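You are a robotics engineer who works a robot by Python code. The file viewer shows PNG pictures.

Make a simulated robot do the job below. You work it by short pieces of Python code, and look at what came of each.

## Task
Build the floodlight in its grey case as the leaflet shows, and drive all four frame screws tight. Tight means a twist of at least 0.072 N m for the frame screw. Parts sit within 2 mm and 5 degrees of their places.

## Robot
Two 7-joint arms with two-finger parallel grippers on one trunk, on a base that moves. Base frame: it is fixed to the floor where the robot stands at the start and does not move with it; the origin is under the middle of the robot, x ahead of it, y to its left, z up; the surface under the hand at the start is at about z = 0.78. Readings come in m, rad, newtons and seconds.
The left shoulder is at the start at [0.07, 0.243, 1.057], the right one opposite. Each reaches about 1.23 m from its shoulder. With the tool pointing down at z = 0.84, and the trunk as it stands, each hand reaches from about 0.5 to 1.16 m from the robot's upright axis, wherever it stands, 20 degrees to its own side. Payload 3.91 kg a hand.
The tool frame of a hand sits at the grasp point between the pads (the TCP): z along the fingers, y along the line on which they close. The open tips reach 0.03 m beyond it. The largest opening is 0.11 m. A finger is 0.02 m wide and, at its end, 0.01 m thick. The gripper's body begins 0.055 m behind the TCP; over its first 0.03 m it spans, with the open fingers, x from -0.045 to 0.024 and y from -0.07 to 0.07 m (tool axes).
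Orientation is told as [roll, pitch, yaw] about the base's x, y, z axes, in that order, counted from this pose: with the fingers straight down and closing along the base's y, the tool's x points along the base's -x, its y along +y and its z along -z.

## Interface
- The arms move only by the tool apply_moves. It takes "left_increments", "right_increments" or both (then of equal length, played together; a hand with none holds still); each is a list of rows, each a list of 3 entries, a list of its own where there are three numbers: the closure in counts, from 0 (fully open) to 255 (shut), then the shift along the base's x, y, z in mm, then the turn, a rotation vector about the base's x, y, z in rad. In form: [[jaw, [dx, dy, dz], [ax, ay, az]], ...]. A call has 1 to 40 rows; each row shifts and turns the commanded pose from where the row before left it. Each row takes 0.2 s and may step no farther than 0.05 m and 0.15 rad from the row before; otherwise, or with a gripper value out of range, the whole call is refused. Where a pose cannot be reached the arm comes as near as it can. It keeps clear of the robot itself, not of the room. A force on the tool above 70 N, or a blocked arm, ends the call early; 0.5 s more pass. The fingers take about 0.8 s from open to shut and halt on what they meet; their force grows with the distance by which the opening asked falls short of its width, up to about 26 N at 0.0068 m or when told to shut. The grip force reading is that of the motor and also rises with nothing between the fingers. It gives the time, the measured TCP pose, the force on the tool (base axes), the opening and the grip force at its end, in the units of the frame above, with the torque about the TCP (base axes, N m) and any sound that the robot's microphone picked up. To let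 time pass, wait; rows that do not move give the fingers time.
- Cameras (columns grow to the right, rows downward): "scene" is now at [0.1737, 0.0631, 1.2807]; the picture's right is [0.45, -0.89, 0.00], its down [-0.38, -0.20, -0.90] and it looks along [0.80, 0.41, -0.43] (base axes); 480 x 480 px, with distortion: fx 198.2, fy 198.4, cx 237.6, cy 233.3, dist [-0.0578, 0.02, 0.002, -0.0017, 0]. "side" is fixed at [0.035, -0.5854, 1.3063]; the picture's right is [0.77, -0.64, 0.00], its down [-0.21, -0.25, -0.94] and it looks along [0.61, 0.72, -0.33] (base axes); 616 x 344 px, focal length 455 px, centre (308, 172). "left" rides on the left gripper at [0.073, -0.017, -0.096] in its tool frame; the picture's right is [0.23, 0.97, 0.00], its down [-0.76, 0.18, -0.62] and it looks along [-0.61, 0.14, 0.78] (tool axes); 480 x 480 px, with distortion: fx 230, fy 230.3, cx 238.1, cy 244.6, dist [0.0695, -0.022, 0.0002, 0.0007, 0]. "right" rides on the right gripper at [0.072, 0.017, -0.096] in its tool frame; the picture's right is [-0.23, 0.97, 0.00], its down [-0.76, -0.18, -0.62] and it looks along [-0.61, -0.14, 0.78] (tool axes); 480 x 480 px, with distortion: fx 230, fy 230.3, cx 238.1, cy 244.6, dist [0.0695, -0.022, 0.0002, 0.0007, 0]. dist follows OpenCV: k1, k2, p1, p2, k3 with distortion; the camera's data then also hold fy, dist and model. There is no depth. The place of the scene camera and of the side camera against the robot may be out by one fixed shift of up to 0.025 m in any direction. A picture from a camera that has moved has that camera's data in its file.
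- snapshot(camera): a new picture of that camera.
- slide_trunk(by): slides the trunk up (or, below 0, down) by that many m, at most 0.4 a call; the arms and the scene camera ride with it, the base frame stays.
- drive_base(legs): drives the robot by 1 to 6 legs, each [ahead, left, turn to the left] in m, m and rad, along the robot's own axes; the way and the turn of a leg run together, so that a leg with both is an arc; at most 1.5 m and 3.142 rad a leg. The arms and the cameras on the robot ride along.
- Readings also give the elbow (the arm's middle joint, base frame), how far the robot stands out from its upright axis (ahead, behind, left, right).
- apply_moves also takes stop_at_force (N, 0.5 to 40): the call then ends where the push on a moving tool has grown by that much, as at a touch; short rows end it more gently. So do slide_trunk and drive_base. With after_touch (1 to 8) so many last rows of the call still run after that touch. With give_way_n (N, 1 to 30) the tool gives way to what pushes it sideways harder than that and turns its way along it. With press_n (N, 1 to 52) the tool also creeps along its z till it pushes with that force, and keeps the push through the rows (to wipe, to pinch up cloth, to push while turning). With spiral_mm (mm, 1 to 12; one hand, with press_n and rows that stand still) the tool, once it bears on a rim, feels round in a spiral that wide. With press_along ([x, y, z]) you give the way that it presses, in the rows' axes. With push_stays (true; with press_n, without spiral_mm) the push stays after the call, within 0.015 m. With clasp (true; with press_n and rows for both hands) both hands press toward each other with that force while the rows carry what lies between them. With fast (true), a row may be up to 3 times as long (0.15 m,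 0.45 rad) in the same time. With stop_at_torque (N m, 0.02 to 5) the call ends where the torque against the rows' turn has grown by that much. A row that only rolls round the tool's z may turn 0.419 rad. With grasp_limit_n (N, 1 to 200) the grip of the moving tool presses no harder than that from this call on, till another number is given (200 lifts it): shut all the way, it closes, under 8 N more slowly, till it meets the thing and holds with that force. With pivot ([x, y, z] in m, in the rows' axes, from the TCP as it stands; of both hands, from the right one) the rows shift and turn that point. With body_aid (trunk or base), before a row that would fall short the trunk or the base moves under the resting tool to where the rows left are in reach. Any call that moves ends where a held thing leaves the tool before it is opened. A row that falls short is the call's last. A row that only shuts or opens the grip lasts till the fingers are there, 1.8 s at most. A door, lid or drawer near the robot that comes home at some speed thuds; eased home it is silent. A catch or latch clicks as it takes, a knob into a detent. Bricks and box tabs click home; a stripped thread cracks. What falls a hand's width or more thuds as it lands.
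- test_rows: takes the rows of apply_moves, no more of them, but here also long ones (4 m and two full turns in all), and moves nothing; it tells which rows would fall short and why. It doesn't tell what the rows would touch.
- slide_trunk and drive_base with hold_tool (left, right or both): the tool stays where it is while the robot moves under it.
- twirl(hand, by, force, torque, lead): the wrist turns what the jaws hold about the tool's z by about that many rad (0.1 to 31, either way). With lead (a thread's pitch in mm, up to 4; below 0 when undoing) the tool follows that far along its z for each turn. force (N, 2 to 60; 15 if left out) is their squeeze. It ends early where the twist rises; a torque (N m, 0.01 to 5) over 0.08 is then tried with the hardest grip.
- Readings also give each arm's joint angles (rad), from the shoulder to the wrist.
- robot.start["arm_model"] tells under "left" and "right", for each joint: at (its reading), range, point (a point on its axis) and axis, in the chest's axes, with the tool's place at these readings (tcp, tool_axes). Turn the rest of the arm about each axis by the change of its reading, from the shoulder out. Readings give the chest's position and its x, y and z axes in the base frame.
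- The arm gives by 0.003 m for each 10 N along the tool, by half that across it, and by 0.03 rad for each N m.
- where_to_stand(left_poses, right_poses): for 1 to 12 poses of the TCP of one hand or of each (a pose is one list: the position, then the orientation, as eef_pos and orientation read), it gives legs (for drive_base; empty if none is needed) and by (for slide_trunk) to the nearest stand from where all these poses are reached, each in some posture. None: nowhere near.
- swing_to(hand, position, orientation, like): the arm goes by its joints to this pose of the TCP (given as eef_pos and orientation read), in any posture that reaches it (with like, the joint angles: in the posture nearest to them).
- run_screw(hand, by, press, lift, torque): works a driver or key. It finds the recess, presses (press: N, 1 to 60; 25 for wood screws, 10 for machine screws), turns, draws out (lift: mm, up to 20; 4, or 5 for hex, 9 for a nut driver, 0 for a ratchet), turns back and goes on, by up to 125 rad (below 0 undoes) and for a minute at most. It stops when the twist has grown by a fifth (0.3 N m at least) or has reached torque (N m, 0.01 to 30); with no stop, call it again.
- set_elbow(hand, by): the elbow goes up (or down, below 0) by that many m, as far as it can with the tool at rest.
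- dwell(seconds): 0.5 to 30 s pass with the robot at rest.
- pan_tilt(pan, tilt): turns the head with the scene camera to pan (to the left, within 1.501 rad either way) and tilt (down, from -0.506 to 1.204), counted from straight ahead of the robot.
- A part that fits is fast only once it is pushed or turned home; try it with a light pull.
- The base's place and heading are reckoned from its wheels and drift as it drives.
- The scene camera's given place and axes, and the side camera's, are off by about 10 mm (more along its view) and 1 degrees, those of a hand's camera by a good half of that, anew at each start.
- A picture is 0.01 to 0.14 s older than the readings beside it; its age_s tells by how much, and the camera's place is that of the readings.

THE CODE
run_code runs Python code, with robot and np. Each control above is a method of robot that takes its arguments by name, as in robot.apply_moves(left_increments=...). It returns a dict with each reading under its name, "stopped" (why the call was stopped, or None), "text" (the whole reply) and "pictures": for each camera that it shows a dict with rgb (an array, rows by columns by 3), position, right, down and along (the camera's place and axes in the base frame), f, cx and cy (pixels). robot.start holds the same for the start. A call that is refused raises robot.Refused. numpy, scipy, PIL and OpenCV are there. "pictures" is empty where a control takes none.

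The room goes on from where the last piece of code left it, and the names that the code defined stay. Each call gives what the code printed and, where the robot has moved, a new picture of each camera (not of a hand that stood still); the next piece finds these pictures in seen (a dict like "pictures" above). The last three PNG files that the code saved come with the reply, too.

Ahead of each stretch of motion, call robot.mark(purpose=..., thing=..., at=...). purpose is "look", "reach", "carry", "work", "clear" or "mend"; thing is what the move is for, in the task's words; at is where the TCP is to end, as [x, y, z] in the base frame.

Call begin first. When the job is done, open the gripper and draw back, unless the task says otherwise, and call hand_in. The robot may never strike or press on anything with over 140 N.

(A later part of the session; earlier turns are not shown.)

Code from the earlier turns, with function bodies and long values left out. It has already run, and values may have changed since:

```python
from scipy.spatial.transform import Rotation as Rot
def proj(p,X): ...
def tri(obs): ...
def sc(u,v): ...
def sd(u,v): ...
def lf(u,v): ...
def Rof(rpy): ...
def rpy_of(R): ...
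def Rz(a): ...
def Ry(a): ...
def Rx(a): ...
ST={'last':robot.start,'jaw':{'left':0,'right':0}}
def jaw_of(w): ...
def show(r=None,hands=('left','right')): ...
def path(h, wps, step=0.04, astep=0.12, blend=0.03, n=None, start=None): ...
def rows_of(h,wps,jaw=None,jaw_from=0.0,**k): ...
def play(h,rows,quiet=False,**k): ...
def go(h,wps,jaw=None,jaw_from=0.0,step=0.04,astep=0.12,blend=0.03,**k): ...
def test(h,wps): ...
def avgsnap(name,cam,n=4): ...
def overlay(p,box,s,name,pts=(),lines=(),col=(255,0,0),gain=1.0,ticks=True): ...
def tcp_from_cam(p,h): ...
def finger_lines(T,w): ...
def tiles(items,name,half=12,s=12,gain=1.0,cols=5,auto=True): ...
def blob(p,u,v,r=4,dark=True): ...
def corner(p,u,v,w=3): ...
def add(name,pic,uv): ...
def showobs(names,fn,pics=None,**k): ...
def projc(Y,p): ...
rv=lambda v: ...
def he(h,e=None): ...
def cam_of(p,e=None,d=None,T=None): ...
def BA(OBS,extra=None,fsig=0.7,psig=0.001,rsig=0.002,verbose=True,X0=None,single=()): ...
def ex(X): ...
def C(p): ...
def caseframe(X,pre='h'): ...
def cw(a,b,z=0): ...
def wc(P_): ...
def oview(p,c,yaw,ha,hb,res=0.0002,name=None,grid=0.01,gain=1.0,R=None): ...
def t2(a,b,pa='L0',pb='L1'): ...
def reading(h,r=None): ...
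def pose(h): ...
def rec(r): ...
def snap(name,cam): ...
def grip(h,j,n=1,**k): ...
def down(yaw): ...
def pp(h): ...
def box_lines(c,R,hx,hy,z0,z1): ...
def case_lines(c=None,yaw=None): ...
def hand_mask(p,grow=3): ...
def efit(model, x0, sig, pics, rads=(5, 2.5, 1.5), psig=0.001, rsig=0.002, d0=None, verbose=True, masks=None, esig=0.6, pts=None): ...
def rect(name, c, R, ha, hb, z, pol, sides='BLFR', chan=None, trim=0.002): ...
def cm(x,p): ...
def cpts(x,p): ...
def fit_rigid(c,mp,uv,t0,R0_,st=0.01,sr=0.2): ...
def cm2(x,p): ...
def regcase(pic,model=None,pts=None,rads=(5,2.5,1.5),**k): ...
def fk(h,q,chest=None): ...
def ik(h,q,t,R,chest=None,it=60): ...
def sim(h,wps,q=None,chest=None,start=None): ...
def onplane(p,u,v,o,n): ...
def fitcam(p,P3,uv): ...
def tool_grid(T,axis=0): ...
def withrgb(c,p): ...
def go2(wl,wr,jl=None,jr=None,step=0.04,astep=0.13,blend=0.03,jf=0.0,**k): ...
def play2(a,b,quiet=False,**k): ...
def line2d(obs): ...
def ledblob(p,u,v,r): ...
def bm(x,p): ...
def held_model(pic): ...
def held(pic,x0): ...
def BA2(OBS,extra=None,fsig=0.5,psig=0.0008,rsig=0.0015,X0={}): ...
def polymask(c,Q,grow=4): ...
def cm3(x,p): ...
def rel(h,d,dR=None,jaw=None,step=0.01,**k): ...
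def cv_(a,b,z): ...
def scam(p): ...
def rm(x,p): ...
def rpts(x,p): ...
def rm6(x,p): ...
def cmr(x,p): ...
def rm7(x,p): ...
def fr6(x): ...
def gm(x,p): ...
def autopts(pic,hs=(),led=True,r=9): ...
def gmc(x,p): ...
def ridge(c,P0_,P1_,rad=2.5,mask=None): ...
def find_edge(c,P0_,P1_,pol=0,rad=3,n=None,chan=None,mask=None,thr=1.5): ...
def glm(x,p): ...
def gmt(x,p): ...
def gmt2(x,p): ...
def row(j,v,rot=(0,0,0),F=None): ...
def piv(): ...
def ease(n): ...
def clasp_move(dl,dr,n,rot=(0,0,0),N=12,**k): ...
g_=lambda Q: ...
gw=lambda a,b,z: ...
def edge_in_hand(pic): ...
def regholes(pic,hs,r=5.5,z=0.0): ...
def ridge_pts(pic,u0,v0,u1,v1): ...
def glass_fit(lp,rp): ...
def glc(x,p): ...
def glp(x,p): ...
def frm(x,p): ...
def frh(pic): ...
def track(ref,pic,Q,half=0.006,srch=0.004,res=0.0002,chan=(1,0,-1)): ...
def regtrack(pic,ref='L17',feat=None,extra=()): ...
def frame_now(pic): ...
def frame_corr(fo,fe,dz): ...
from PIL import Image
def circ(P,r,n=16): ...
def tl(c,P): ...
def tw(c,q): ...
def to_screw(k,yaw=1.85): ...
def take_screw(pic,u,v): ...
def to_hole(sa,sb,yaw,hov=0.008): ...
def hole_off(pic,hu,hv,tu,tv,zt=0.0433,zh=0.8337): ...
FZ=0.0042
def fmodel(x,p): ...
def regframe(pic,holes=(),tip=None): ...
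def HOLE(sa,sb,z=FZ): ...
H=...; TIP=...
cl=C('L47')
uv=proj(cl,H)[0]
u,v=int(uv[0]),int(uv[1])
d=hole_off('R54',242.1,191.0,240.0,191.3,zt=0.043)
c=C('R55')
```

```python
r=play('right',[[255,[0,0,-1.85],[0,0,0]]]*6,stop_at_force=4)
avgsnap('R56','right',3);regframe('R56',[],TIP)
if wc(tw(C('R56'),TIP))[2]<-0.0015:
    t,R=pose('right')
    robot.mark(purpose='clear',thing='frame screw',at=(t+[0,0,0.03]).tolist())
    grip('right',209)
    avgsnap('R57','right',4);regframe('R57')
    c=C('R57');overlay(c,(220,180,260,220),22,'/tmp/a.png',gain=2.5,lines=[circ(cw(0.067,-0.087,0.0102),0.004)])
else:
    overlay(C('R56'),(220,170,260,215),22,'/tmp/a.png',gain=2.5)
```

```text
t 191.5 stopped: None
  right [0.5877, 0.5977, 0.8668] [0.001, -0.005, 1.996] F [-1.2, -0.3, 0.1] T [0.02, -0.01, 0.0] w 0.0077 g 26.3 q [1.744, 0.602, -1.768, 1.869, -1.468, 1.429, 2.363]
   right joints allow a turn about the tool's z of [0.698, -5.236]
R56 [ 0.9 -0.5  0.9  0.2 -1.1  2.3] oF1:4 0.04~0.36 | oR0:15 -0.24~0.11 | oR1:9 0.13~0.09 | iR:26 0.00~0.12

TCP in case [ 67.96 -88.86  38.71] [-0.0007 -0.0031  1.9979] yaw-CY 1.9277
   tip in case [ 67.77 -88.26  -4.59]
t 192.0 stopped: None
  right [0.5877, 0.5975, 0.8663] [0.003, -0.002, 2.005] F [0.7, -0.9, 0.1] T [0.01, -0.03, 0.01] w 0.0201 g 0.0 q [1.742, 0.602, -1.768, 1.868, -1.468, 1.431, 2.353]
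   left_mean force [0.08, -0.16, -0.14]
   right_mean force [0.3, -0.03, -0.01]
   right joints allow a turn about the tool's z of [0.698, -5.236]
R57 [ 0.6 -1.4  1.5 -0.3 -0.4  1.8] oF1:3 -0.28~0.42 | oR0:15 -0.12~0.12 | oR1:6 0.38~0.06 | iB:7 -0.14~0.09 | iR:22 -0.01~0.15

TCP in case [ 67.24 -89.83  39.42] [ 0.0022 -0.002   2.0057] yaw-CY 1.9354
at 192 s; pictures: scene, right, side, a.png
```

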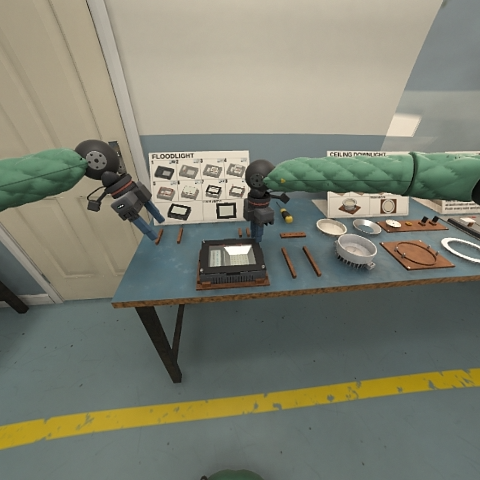

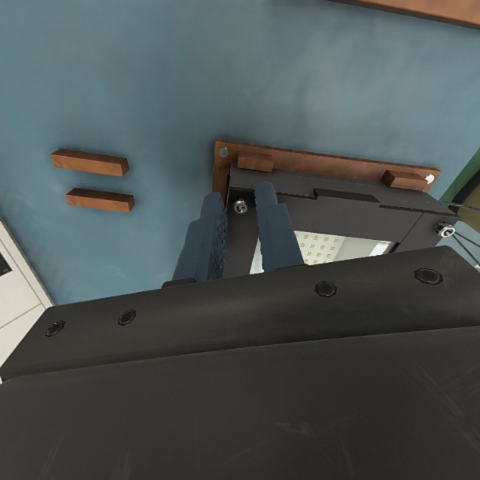

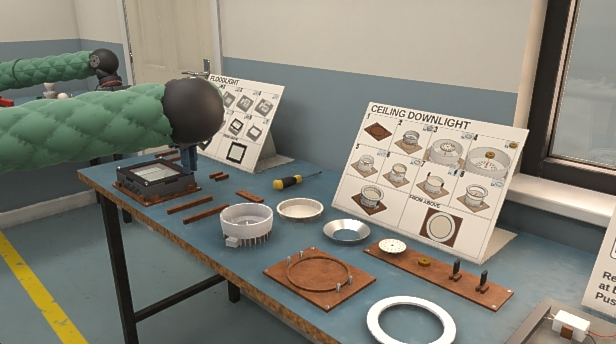

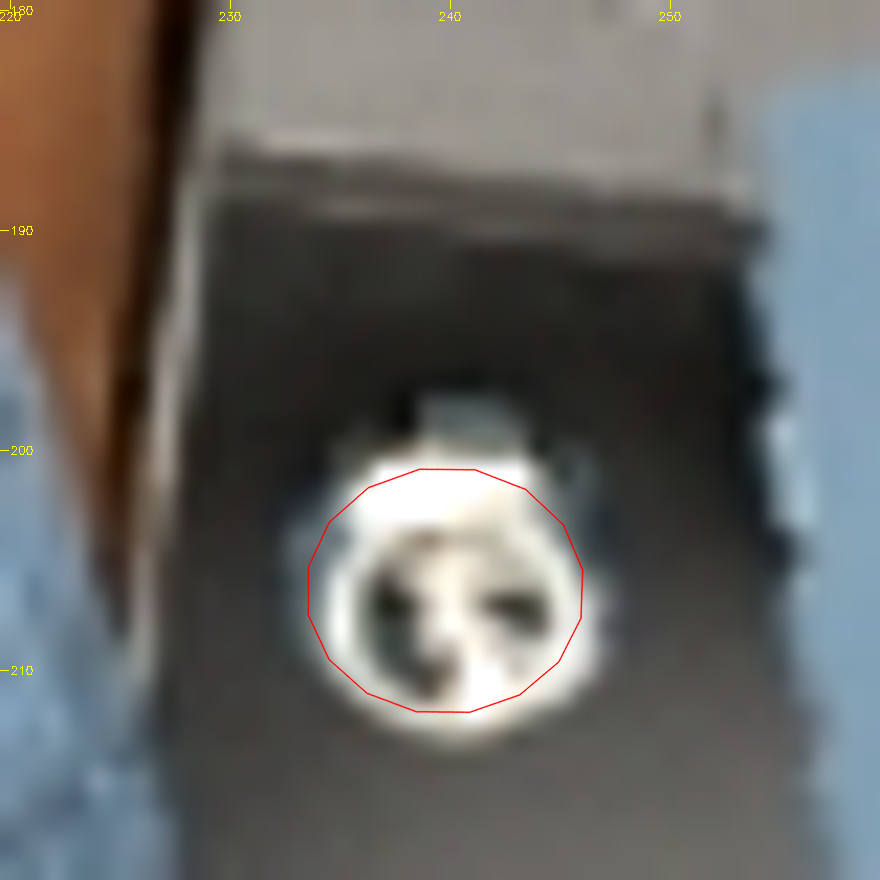

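```python
ims=[]
for n in ['R11','R12','R16','R17','R31','L1','L2','R52']:
    c=C(n);print(n,c['position'].round(3),proj(c,[0.87,0.443,0.79])[0].round(0))
    oview(c,np.array([0.87,0.443,0.792]),0.07,0.125,0.03,res=0.00028,name='/tmp/t.png',gain=1.3)
    ims.append(np.array(Image.open('/tmp/t.png')))
Image.fromarray(np.concatenate(ims,1)).save('/tmp/t.png')
```

```text
R11 [0.958 0.344 0.983] [134. 189.]
R12 [0.988 0.348 0.917] [114. 262.]
R16 [0.689 0.461 1.021] [ 7. 70.]
R17 [0.689 0.461 1.021] [ 8. 70.]
R31 [0.68  0.405 0.941] [-81. 136.]
L1 [0.473 0.69  1.147] [ 83. 237.]
L2 [0.568 0.744 1.152] [29. 21.]
R52 [0.702 0.333 0.922] [-64. 204.]
at 192 s; pictures: t.png
```

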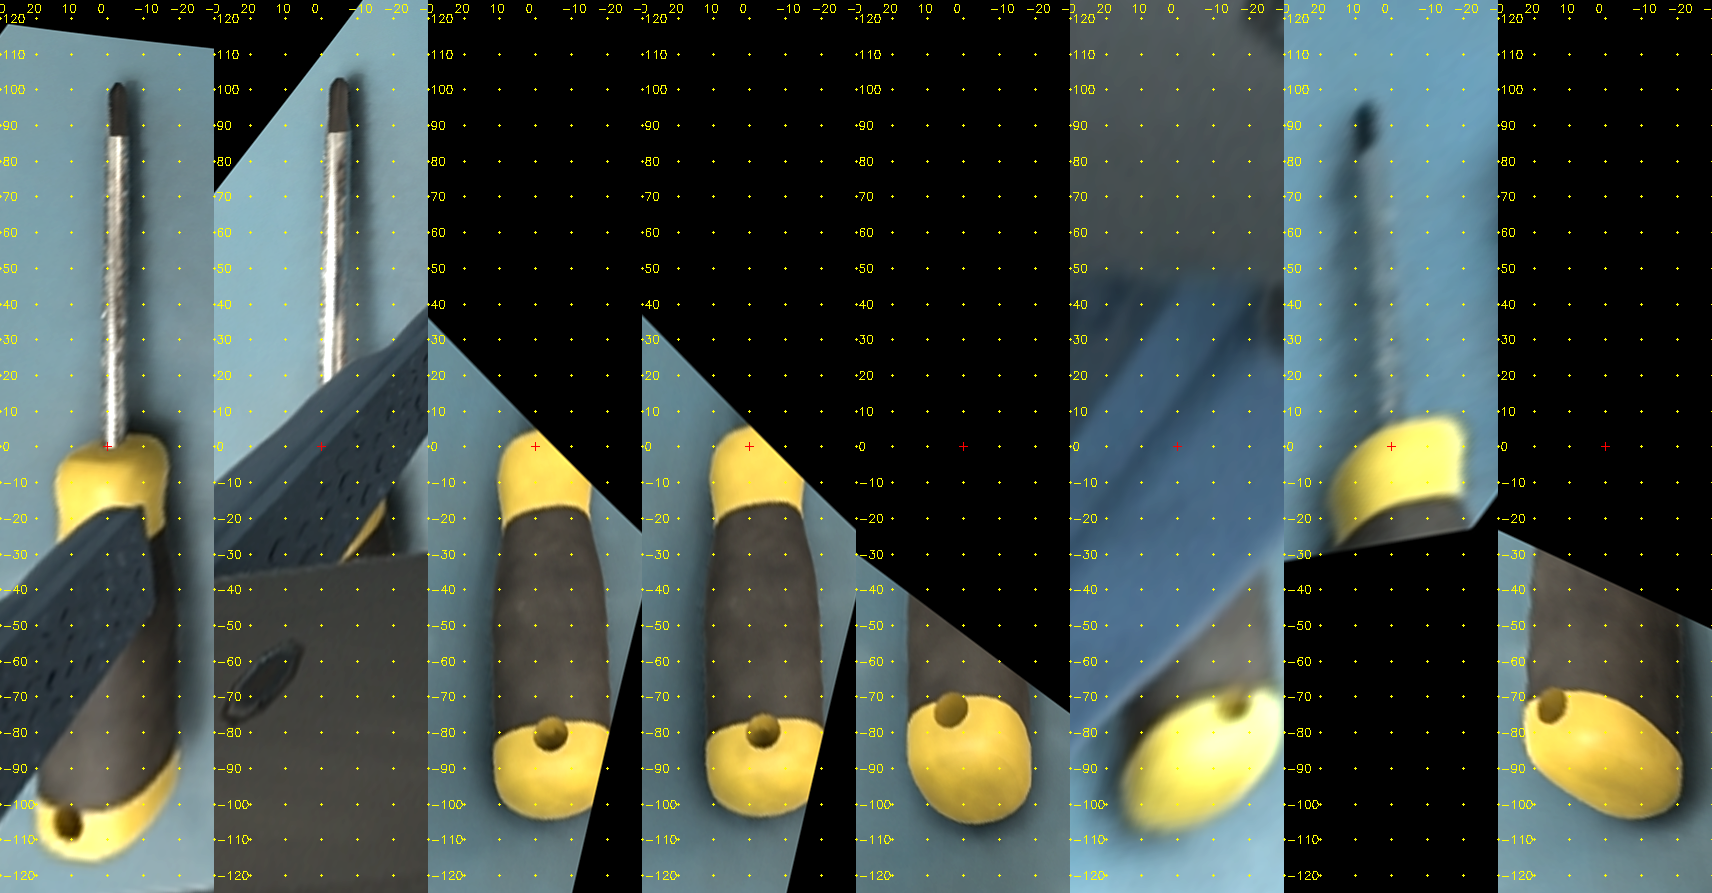

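```python
O=np.array([0.87,0.443,0.792])
def ob(n,a,b):
    c=C(n);uv=proj(c,O+Rz(0.07)@[a/1e3,b/1e3,0])[0];return (c,*uv)
tip=tri([ob('R11',102,-3),ob('R12',103.2,-5),ob('L2',96.5,7)]);print('tip',tip)
hh=tri([ob('R11',-106,11),ob('R16',-80,-4.4),ob('R31',-73.5,3.3),ob('R52',-72.5,14.8),ob('L1',-72,-16)]);print('hang hole',hh)
nk=tri([ob('R11',1,-1.6),ob('L2',1,-0.3)]);print('neck',nk)
def Rside(hd,el=0.0):
    z=np.array([np.cos(hd)*np.cos(el),np.sin(hd)*np.cos(el),-np.sin(el)]);x=np.array([-np.cos(hd)*np.sin(el),-np.sin(hd)*np.sin(el),-np.cos(el)]);return np.c_[x,np.cross(z,x),z]
G=np.array([0.843,0.439,0.81])
q0=sim('right',[(G+[0,0,0.07],down(np.pi+0.07)),(G,down(np.pi+0.07))])
q1=sim('right',[(G+[0,0,0.08],down(np.pi+0.07))],q=q0)
for hd in (70,90,110,130,145):
    print(hd);sim('right',[(np.array([0.69,0.5,0.985]),Rside(np.radians(hd)))],q=q1)
    sim('left',[(np.array([0.69,0.5,1.035]),down(np.radians(hd-180)))])
```

```text
tip (array([0.9727, 0.451 , 0.7851]), [array([-0.4, -0.5]), array([-1.1, -0.5]), array([-0.3, -0.4])])
hang hole (array([0.7824, 0.436 , 0.8105]), [array([ 0.6, -0.1]), array([0.3, 1.5]), array([-1.8, -1.4]), array([1.4, 0.7]), array([0. , 0.1])])
neck (array([0.8712, 0.442 , 0.7915]), [array([-0.4, -0.3]), array([-0.3, -0.3])])
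right [0.843 0.439 0.88 ] q [ 1.67  0.49 -1.72  1.12 -1.45  1.51  0.52] err 0.000/0.000 elbow [0.41 0.19 1.1 ] wrist [0.84 0.44 1.07]
right [0.843 0.439 0.81 ] q [ 1.6   0.49 -1.74  1.11 -1.48  1.44  0.52] err 0.000/0.000 elbow [0.41 0.2  1.06] wrist [0.84 0.44 1.  ]
right [0.843 0.439 0.89 ] q [ 1.68  0.49 -1.72  1.12 -1.45  1.52  0.52] err 0.000/0.000 elbow [0.41 0.19 1.1 ] wrist [0.84 0.44 1.08]
70
right [0.69  0.5   0.985] q [ 1.24  0.95 -1.25  1.77 -0.35  0.47  1.75] err 0.000/0.000 elbow [0.24 0.   0.95] wrist [0.63 0.32 0.98]
left [0.69  0.5   1.035] q [ 1.76  0.15 -1.53  1.29  1.74 -1.69 -0.74] err 0.000/0.000 elbow [0.47 0.94 1.16] wrist [0.69 0.5  1.22]
90
right [0.69  0.5   0.985] q [ 1.29  0.87 -1.29  1.59 -0.24  0.91  1.66] err 0.000/0.000 elbow [0.28 0.03 0.96] wrist [0.69 0.31 0.98]
left [0.69  0.5   1.035] q [ 1.77  0.15 -1.54  1.29  1.75 -1.68 -0.39] err 0.000/0.000 elbow [0.47 0.94 1.17] wrist [0.69 0.5  1.22]
110
right [0.69  0.5   0.985] q [ 1.36  0.76 -1.36  1.4  -0.18  1.33  1.61] err 0.000/0.000 elbow [0.32 0.07 0.97] wrist [0.76 0.32 0.98]
left [0.69  0.5   1.035] q [ 1.78  0.15 -1.56  1.29  1.76 -1.67 -0.05] err 0.000/0.000 elbow [0.47 0.94 1.17] wrist [0.69 0.5  1.22]
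130
right [0.69  0.5   0.985] q [ 1.42  0.63 -1.44  1.22 -0.13  1.72  1.57] err 0.000/0.000 elbow [0.37 0.13 0.99] wrist [0.81 0.35 0.98]
left [0.69  0.5   1.035] q [ 1.79  0.15 -1.57  1.29  1.77 -1.66  0.3 ] err 0.000/0.000 elbow [0.46 0.94 1.17] wrist [0.69 0.5  1.22]
145
right [0.69  0.5   0.985] q [ 1.59  0.53 -1.76  1.09  0.02  2.    1.41] err 0.000/0.017 elbow [0.4  0.17 1.06] wrist [0.85 0.39 0.98]
left [0.69  0.5   1.035] q [ 1.79  0.15 -1.58  1.29  1.77 -1.66  0.56] err 0.000/0.000 elbow [0.46 0.94 1.17] wrist [0.69 0.5  1.22]
at 192 s; pictures: none, as the robot has not moved
```

```python
SDY=0.079;SDP=0.055
ax=np.array([np.cos(SDY)*np.cos(SDP),np.sin(SDY)*np.cos(SDP),-np.sin(SDP)]);ay=np.array([np.sin(SDY),-np.cos(SDY),0]);RG=np.c_[ax,ay,np.cross(ax,ay)]
A0=np.array([0.8412,0.4402,0.7933]);G=A0-RG[:,2]*0.0202;print(G,rpy_of(RG))
t,R=pose('right')
robot.mark(purpose='reach',thing='screwdriver',at=G.tolist())
rows=rows_of('right',[(t+[0,0,0.026],R),(G+[-0.025,0.015,0.075],RG),(G+[0,0,0.05],RG),(G+[0,0,0.008],RG)],jaw=jaw_of(0.052),jaw_from=0.2,step=0.04,astep=0.13,blend=0.015)
j=rows[-1][0]
play('right',rows+[[j,[0,0,-5.5],[0,0,0]],[j,[0,0,-2.5],[0,0,0]]])
pp('right');avgsnap('R58','right',4);avgsnap('L48','left',6)
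c=C('R58')
L=finger_lines(c['T'],0.052)+[[tw(c,(-0.07,0,0.0202)),tw(c,(0.13,0,0.0202))]]
overlay(c,(80,0,400,320),3,'/tmp/a.png',lines=L,gain=1.3)
overlay(C('L48'),(140,160,290,270),7,'/tmp/b.png',gain=1.3)
```

```text
[0.8423 0.4403 0.8135] [ 0.     -0.055  -3.0626]
t 195.7 stopped: None
  right [0.8434, 0.4418, 0.8129] [0.001, -0.059, -3.068] F [-0.5, -0.1, -0.6] T [0.03, -0.02, 0.01] w 0.052 g 0.0 q [1.604, 0.487, -1.731, 1.105, -1.457, 1.497, 0.506]
   right joints allow a turn about the tool's z of [2.443, -3.491]
  cam-TCP right [0.8421 0.4433 0.8108] [ 0.0001 -0.0573 -3.0688]
at 196 s; pictures: scene, right, side, a.png, b.png
```

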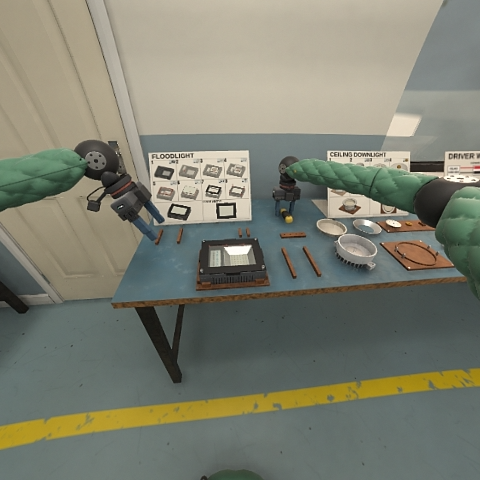

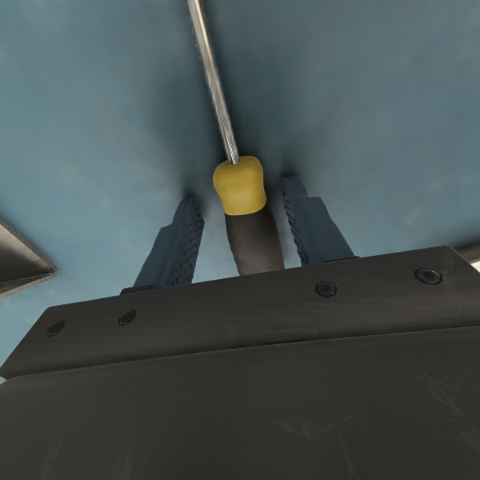

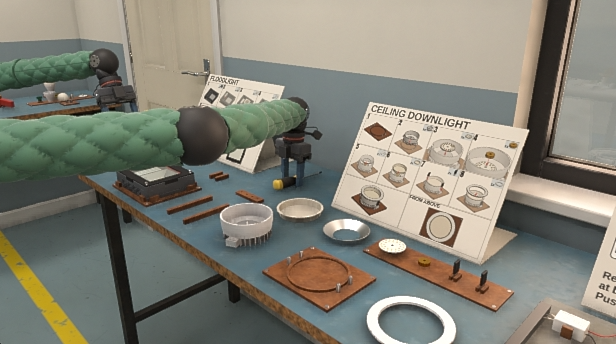

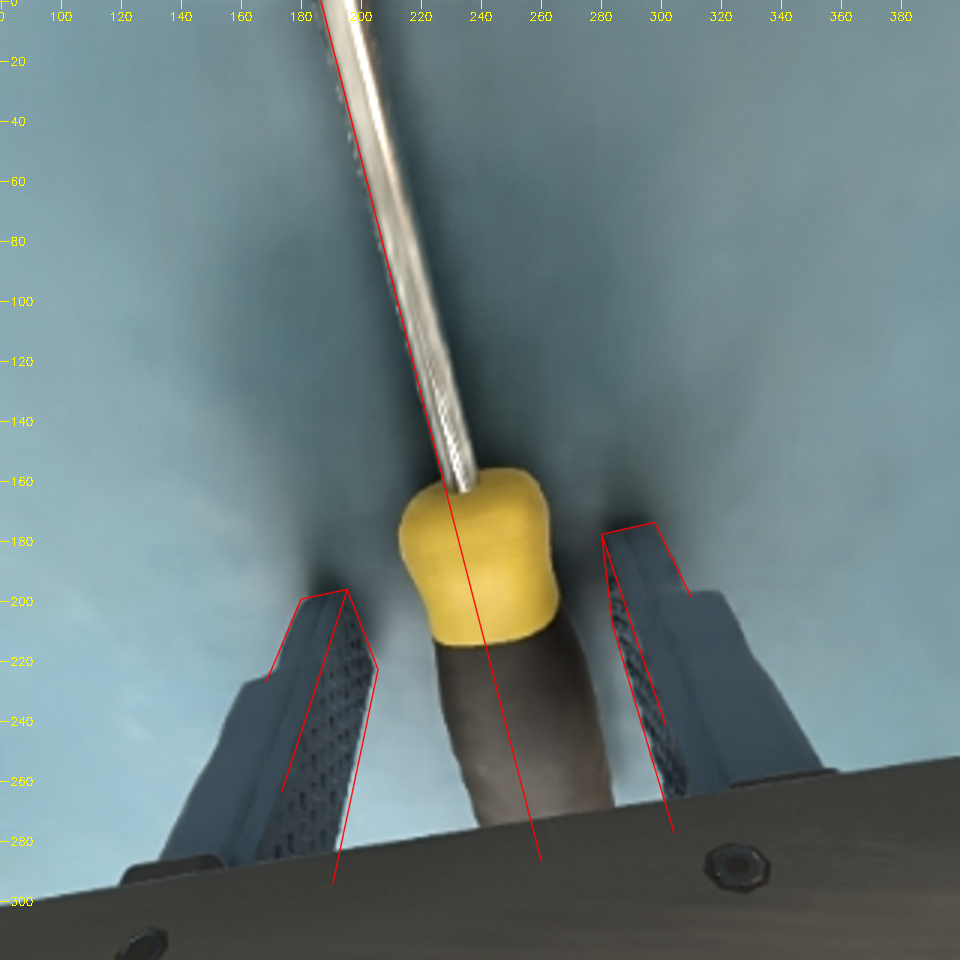

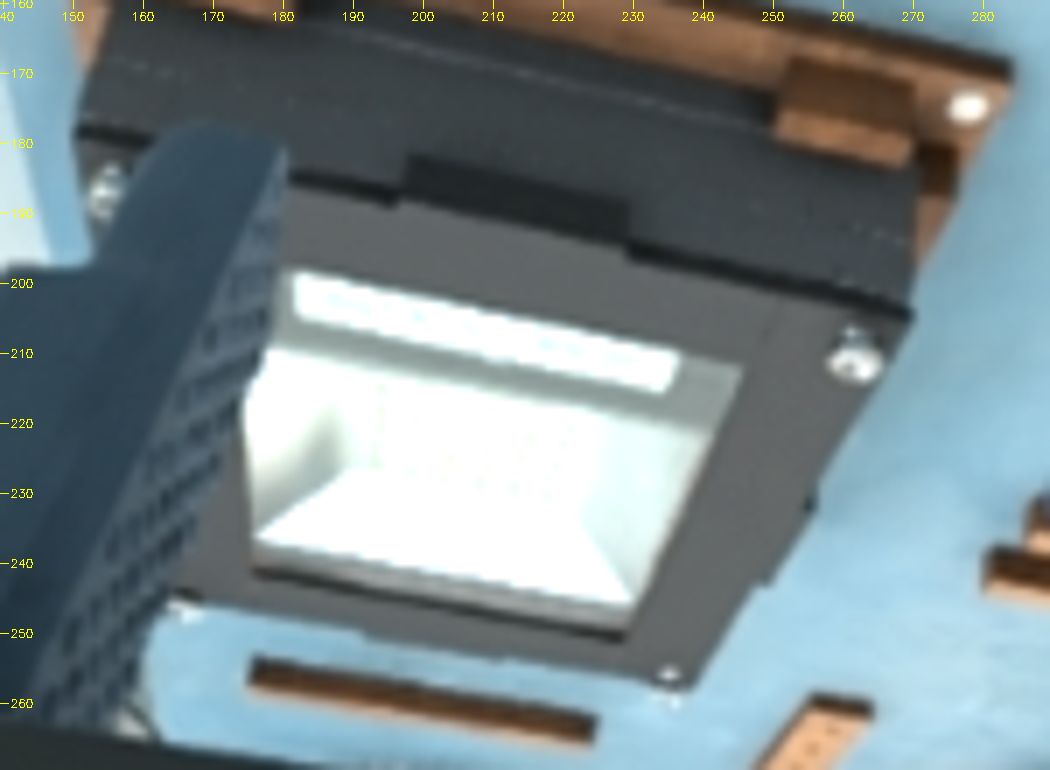

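```python
r=play('right',[[ST['jaw']['right'],[-2.0,-2.4,0.3],[0,0,0]],[255,[0,0,0],[0,0,0]]])
avgsnap('R59','right',4);pp('right');PICK=pose('right');PICKr=reading('right')
t,R=pose('right')
HO=np.array([0.69,0.51,0.985])
robot.mark(purpose='carry',thing='screwdriver',at=HO.tolist())
go('right',[(t+[0,0,0.04],R)],step=0.02)
avgsnap('R60','right',4)
for n,fn in (('R59','a'),('R60','b')):
    c=C(n)
    L=finger_lines(c['T'],r['right_width'])+[[tw(c,(-0.07,0,0.019)),tw(c,(0.13,0,0.019))]]
    overlay(c,(80,0,400,320),3,f'/tmp/{fn}.png',lines=L,gain=1.3)
```

```text
t 196.8 stopped: None
  right [0.8399, 0.4388, 0.8124] [0.001, -0.051, -3.068] F [0.3, 0.3, 0.5] T [0.0, 0.02, 0.01] w 0.0307 g 26.5 q [1.604, 0.497, -1.73, 1.121, -1.461, 1.491, 0.511]
   right joints allow a turn about the tool's z of [2.443, -3.491]
  cam-TCP right [0.8396 0.4405 0.8113] [ 0.0003 -0.0496 -3.0689]
t 198.1 stopped: None
  right [0.8396, 0.4398, 0.852] [0.001, -0.051, -3.068] F [0.5, 0.7, -1.5] T [0.01, 0.01, 0.01] w 0.0307 g 26.1 q [1.641, 0.503, -1.714, 1.129, -1.447, 1.532, 0.515]
   right joints allow a turn about the tool's z of [2.443, -3.491]
at 198 s; pictures: scene, right, side, a.png, b.png
```

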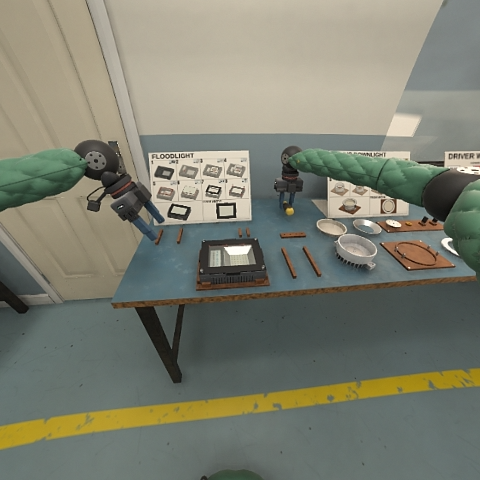

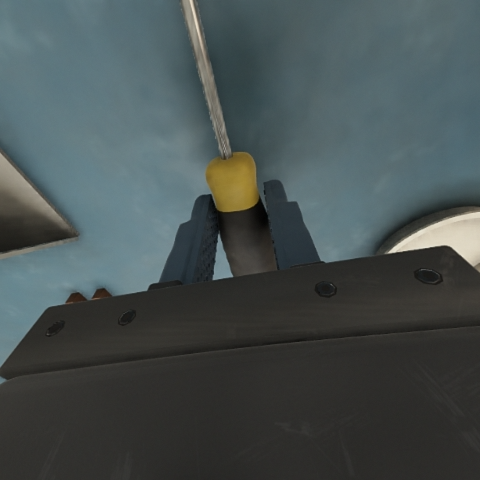

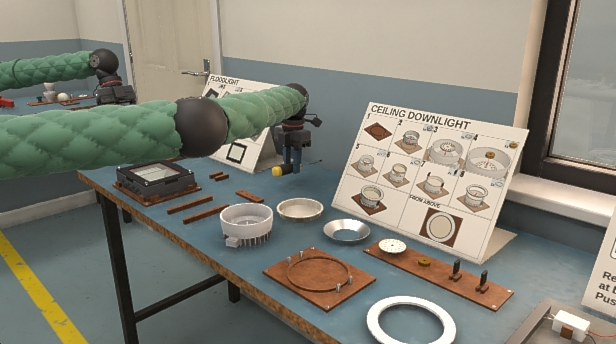

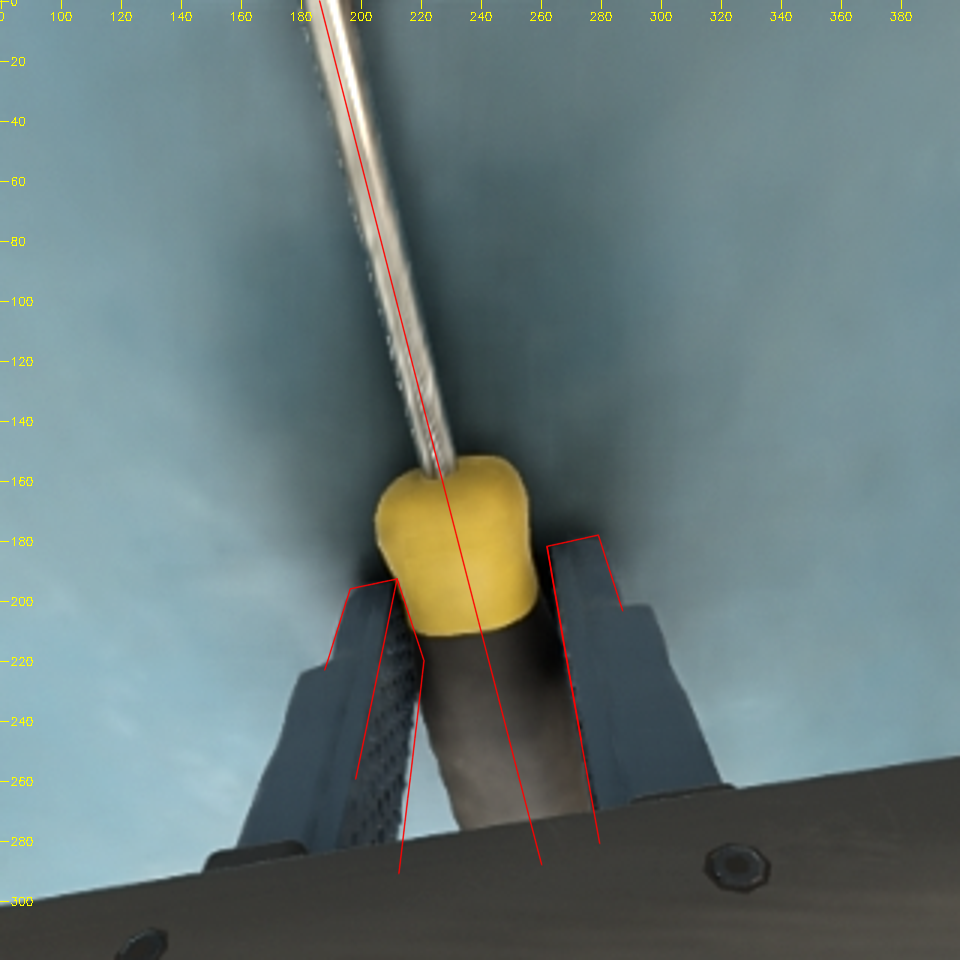

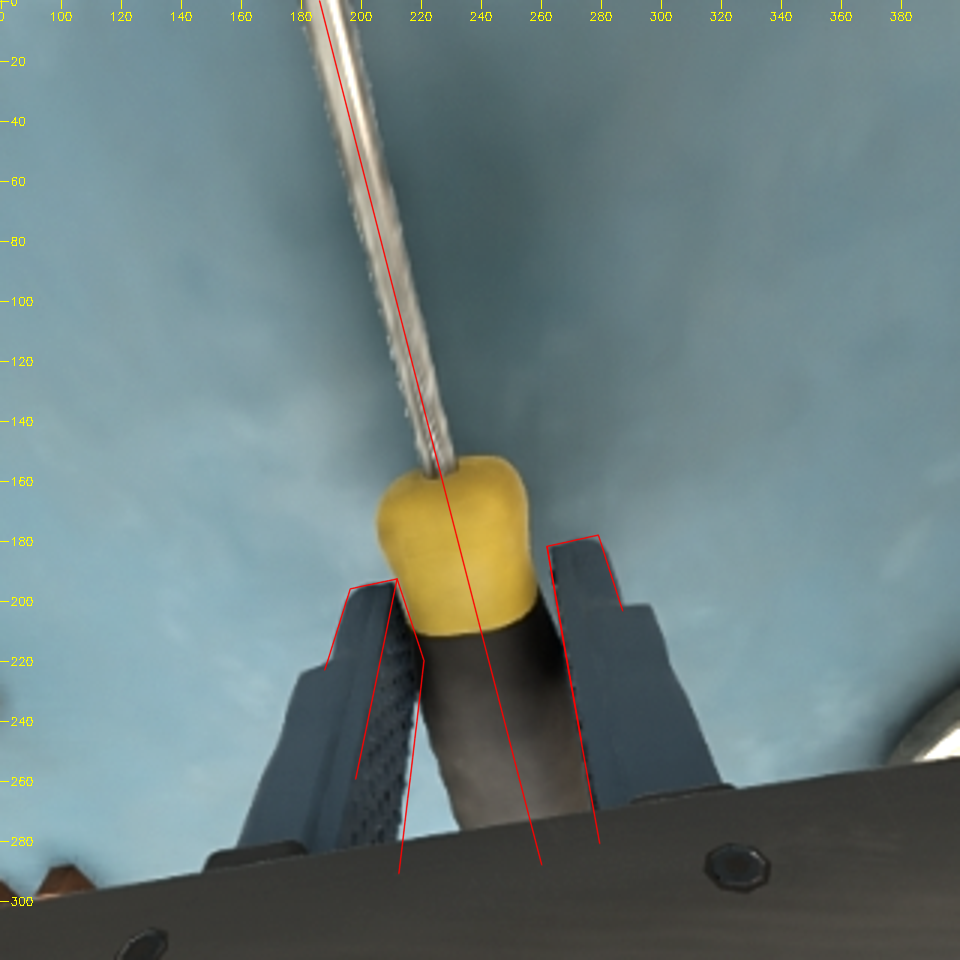

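```python
HD=np.radians(94);RH=Rside(HD);RL=down(HD-np.pi)
AX=HO+RH@[0,0,0.019]
t,R=pose('right');tl_,Rl_=pose('left')
from scipy.spatial.transform import Slerp
mid=lambda A,B,f:Slerp([0,1],Rot.from_matrix([A,B]))(f).as_matrix()
wr=[(t+[-0.03,0.015,0.085],mid(R,RH,0.3)),(HO,RH)]
wl=[(AX+[-0.04,0.10,0.125],RL),(AX+[0,0,0.112],RL)]
sim('right',wr);sim('left',wl)
n=max(len(rows_of('left',wl,step=0.04,astep=0.13)),len(rows_of('right',wr,step=0.04,astep=0.13)))
a=rows_of('left',wl,jaw_of(0.052),0,step=0.04,astep=0.13,n=n);b=rows_of('right',wr,None,0,step=0.04,astep=0.13,n=n)
print(n,robot.test_rows(left_increments=a,right_increments=b)['text'])
```

```text
right [0.811 0.455 0.936] q [ 1.62  0.49 -1.56  0.97 -1.04  1.75  0.81] err 0.000/0.000 elbow [0.41 0.2  1.08] wrist [0.87 0.38 1.1 ]
right [0.69  0.51  0.985] q [ 1.29  0.84 -1.28  1.56 -0.24  0.98  1.66] err 0.000/0.000 elbow [0.29 0.04 0.96] wrist [0.7  0.32 0.98]
left [0.649 0.629 1.11 ] q [ 1.85  0.38 -1.49  1.52  1.82 -1.76 -0.3 ] err 0.000/0.000 elbow [0.44 1.07 1.2 ] wrist [0.65 0.63 1.3 ]
left [0.689 0.529 1.097] q [ 1.83  0.18 -1.51  1.29  1.79 -1.74 -0.34] err 0.000/0.000 elbow [0.46 0.96 1.2 ] wrist [0.69 0.53 1.29]
18 every row is in reach
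at 198 s; pictures: scene, side
```

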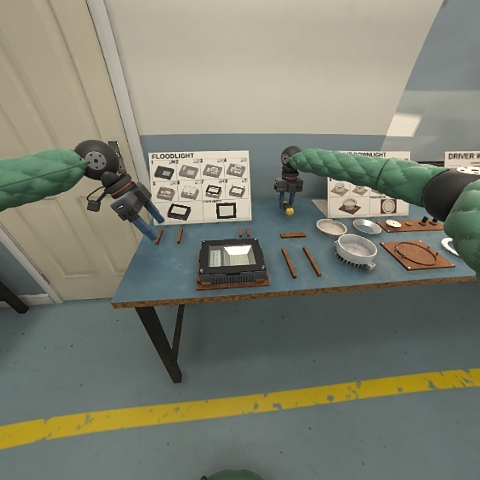

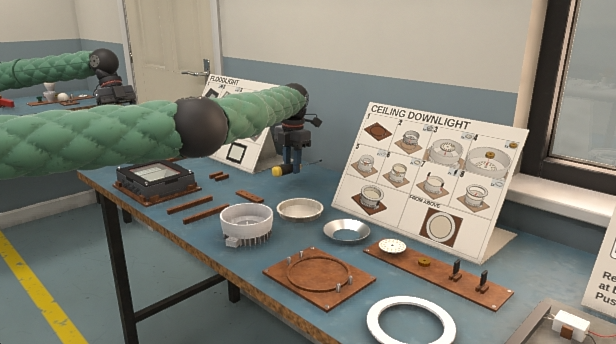

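```python
robot.mark(purpose='carry',thing='screwdriver',at=HO.tolist())
r=play2(a,b)
pp('left');pp('right');avgsnap('R61','right',4);avgsnap('L49','left',4)
cr=C('R61');cl=C('L49')
axl=[[tw(cr,(-0.071,0,0.019)),tw(cr,(0.132,0,0.019))]]
def ringx(c,x,r,z=0.019): return [tw(c,(x,r*np.cos(a),z+r*np.sin(a))) for a in np.linspace(0,6.283,25)]
L=axl+[ringx(cr,-0.06,0.0155),ringx(cr,0.026,0.0135)]
overlay(cl,(190,110,300,230),8,'/tmp/a.png',lines=L+[[tw(cl,(0,0,0)),tw(cl,(0,0,0.245))]],gain=1.2)
overlay(cr,(80,0,400,320),3,'/tmp/b.png',lines=L,gain=1.2)
```

```text
t 202.9 stopped: None
  left [0.6895, 0.5291, 1.0981] [0.002, 0.0, -1.504] F [0.0, 0.6, -0.3] T [0.01, 0.03, 0.01] w 0.0525 g 0.0 q [1.84, 0.192, -1.504, 1.311, 1.789, -1.742, -0.328]
  right [0.6887, 0.5105, 0.9866] [2.769, -1.564, -1.128] F [-0.6, -0.9, -0.8] T [-0.05, -0.02, -0.04] w 0.0307 g 26.1 q [1.297, 0.852, -1.283, 1.588, -0.23, 0.967, 1.658]
   left joints allow a turn about the tool's z of [2.618, -3.84]
   right joints allow a turn about the tool's z of [2.094, -5.236]
  cam-TCP left [0.6902 0.5281 1.0983] [-0.0001  0.0013 -1.5029]
  cam-TCP right [0.69   0.51   0.9854] [ 2.5509 -1.5646 -0.9083]
at 203 s; pictures: scene, right, left, side, a.png, b.png
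```

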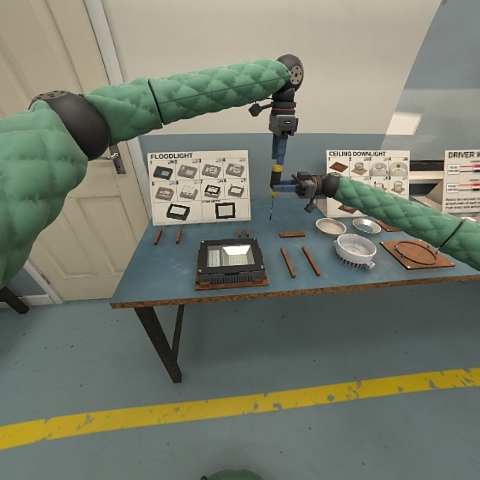

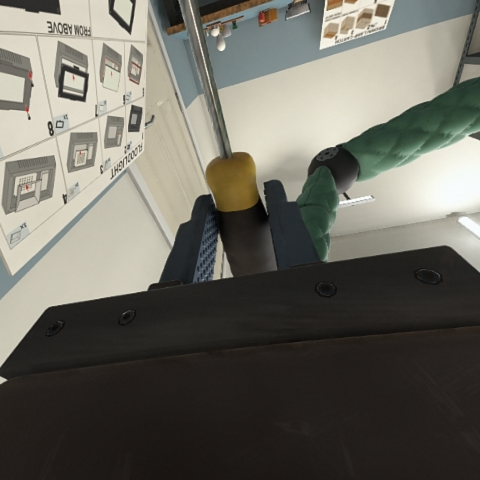

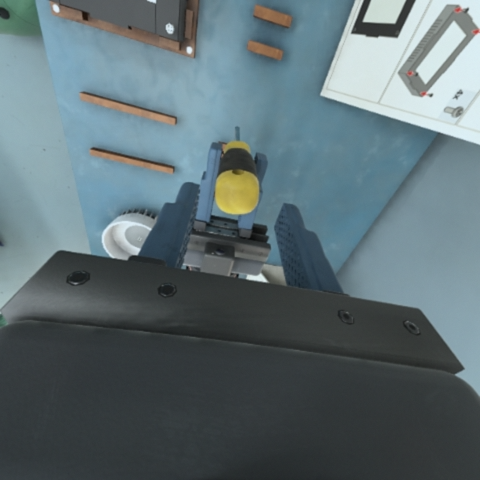

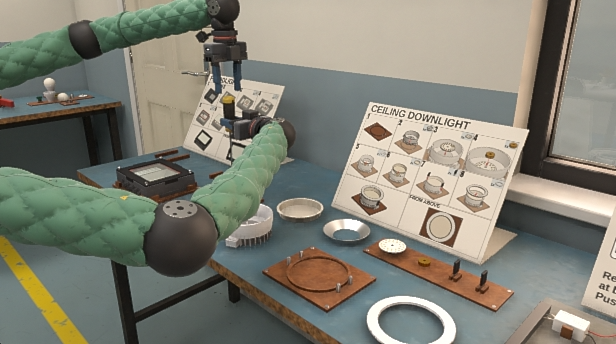

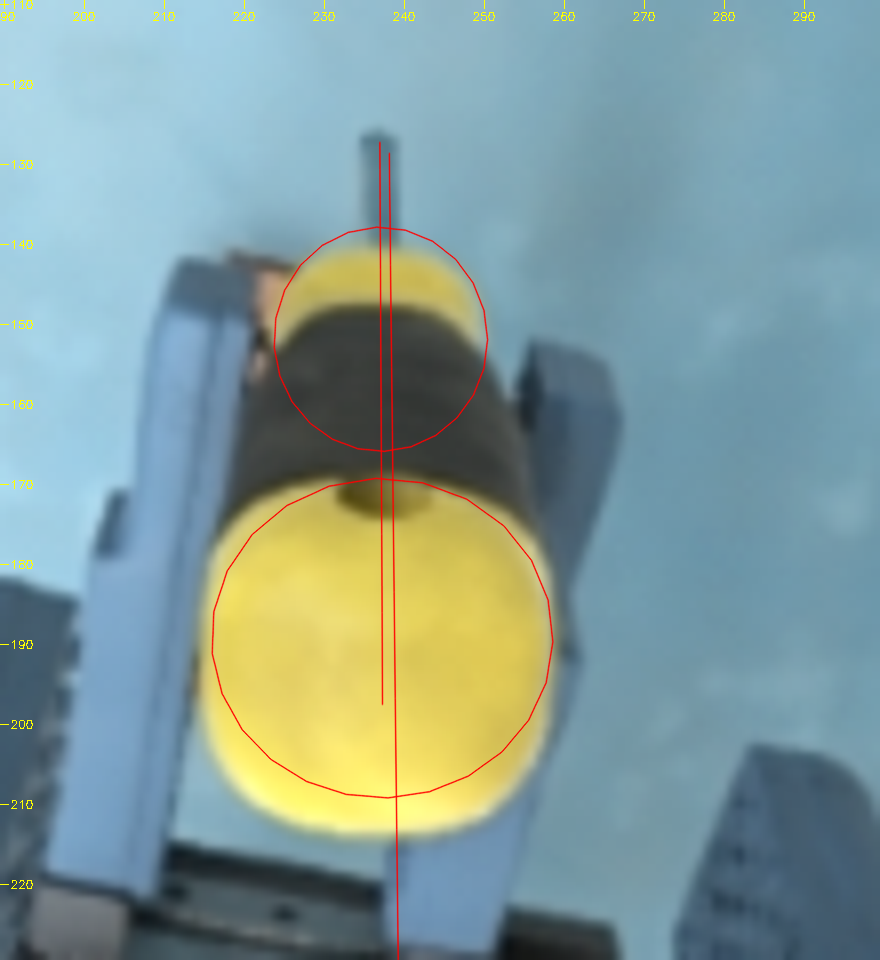

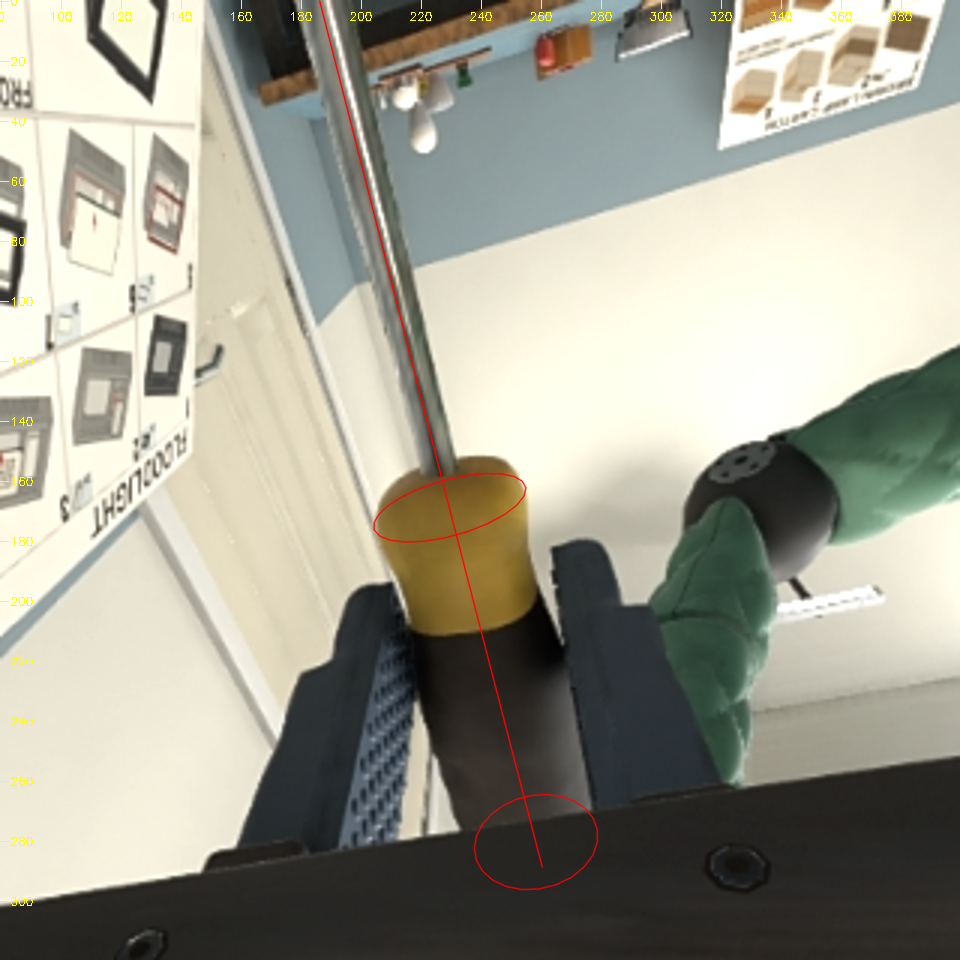

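```python
def onzt(c,u,v,z): return tl(c,onplane(c,u,v,tw(c,(0,0,z)),c['T'][1][:,2]))*1000
zr=cl['T'][0][2]-cr['T'][0][2]
print('tip',onzt(cl,236.9,127.0,zr+0.132),'hole',onzt(cl,237.5,170.5,zr-0.058),'rear far',onzt(cl,236.5,214.3,zr-0.068),'collar',onzt(cl,236.5,140.5,zr+0.025))
t,R=pose('left');R2=Rx(0.007)@R;tg=t+[-0.0012,0.0001,-0.0665]
robot.mark(purpose='reach',thing='screwdriver',at=tg.tolist())
go('left',[(tg,R2)],step=0.022)
pp('left');avgsnap('R62','right',4);avgsnap('L50','left',4)
cr=C('R62');cl=C('L50')
L=[[tw(cl,(0,0,-0.02)),tw(cl,(0,0,0.178))]]+finger_lines(cl['T'],0.0525)
overlay(cl,(170,120,310,300),5.5,'/tmp/a.png',lines=L,gain=1.2)
overlay(cr,(170,130,330,290),6,'/tmp/b.png',lines=L,gain=1.8)
```

```text
tip [  1.5493  -2.1355 244.8699] hole [14.0627 -4.3172 54.8699] rear far [-14.3859   1.596   44.8699] collar [ 11.8294  -4.7598 137.8699]
t 204.3 stopped: None
  left [0.6877, 0.5305, 1.0334] [0.001, 0.004, -1.503] F [-0.1, 0.3, 0.2] T [0.0, -0.03, -0.04] w 0.0525 g 0.1 q [1.777, 0.213, -1.536, 1.368, 1.742, -1.682, -0.305]
   left joints allow a turn about the tool's z of [2.618, -3.665]
  cam-TCP left [0.6876 0.5299 1.0317] [ 0.0006  0.0048 -1.5036]
at 204 s; pictures: scene, left, side, a.png, b.png
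```

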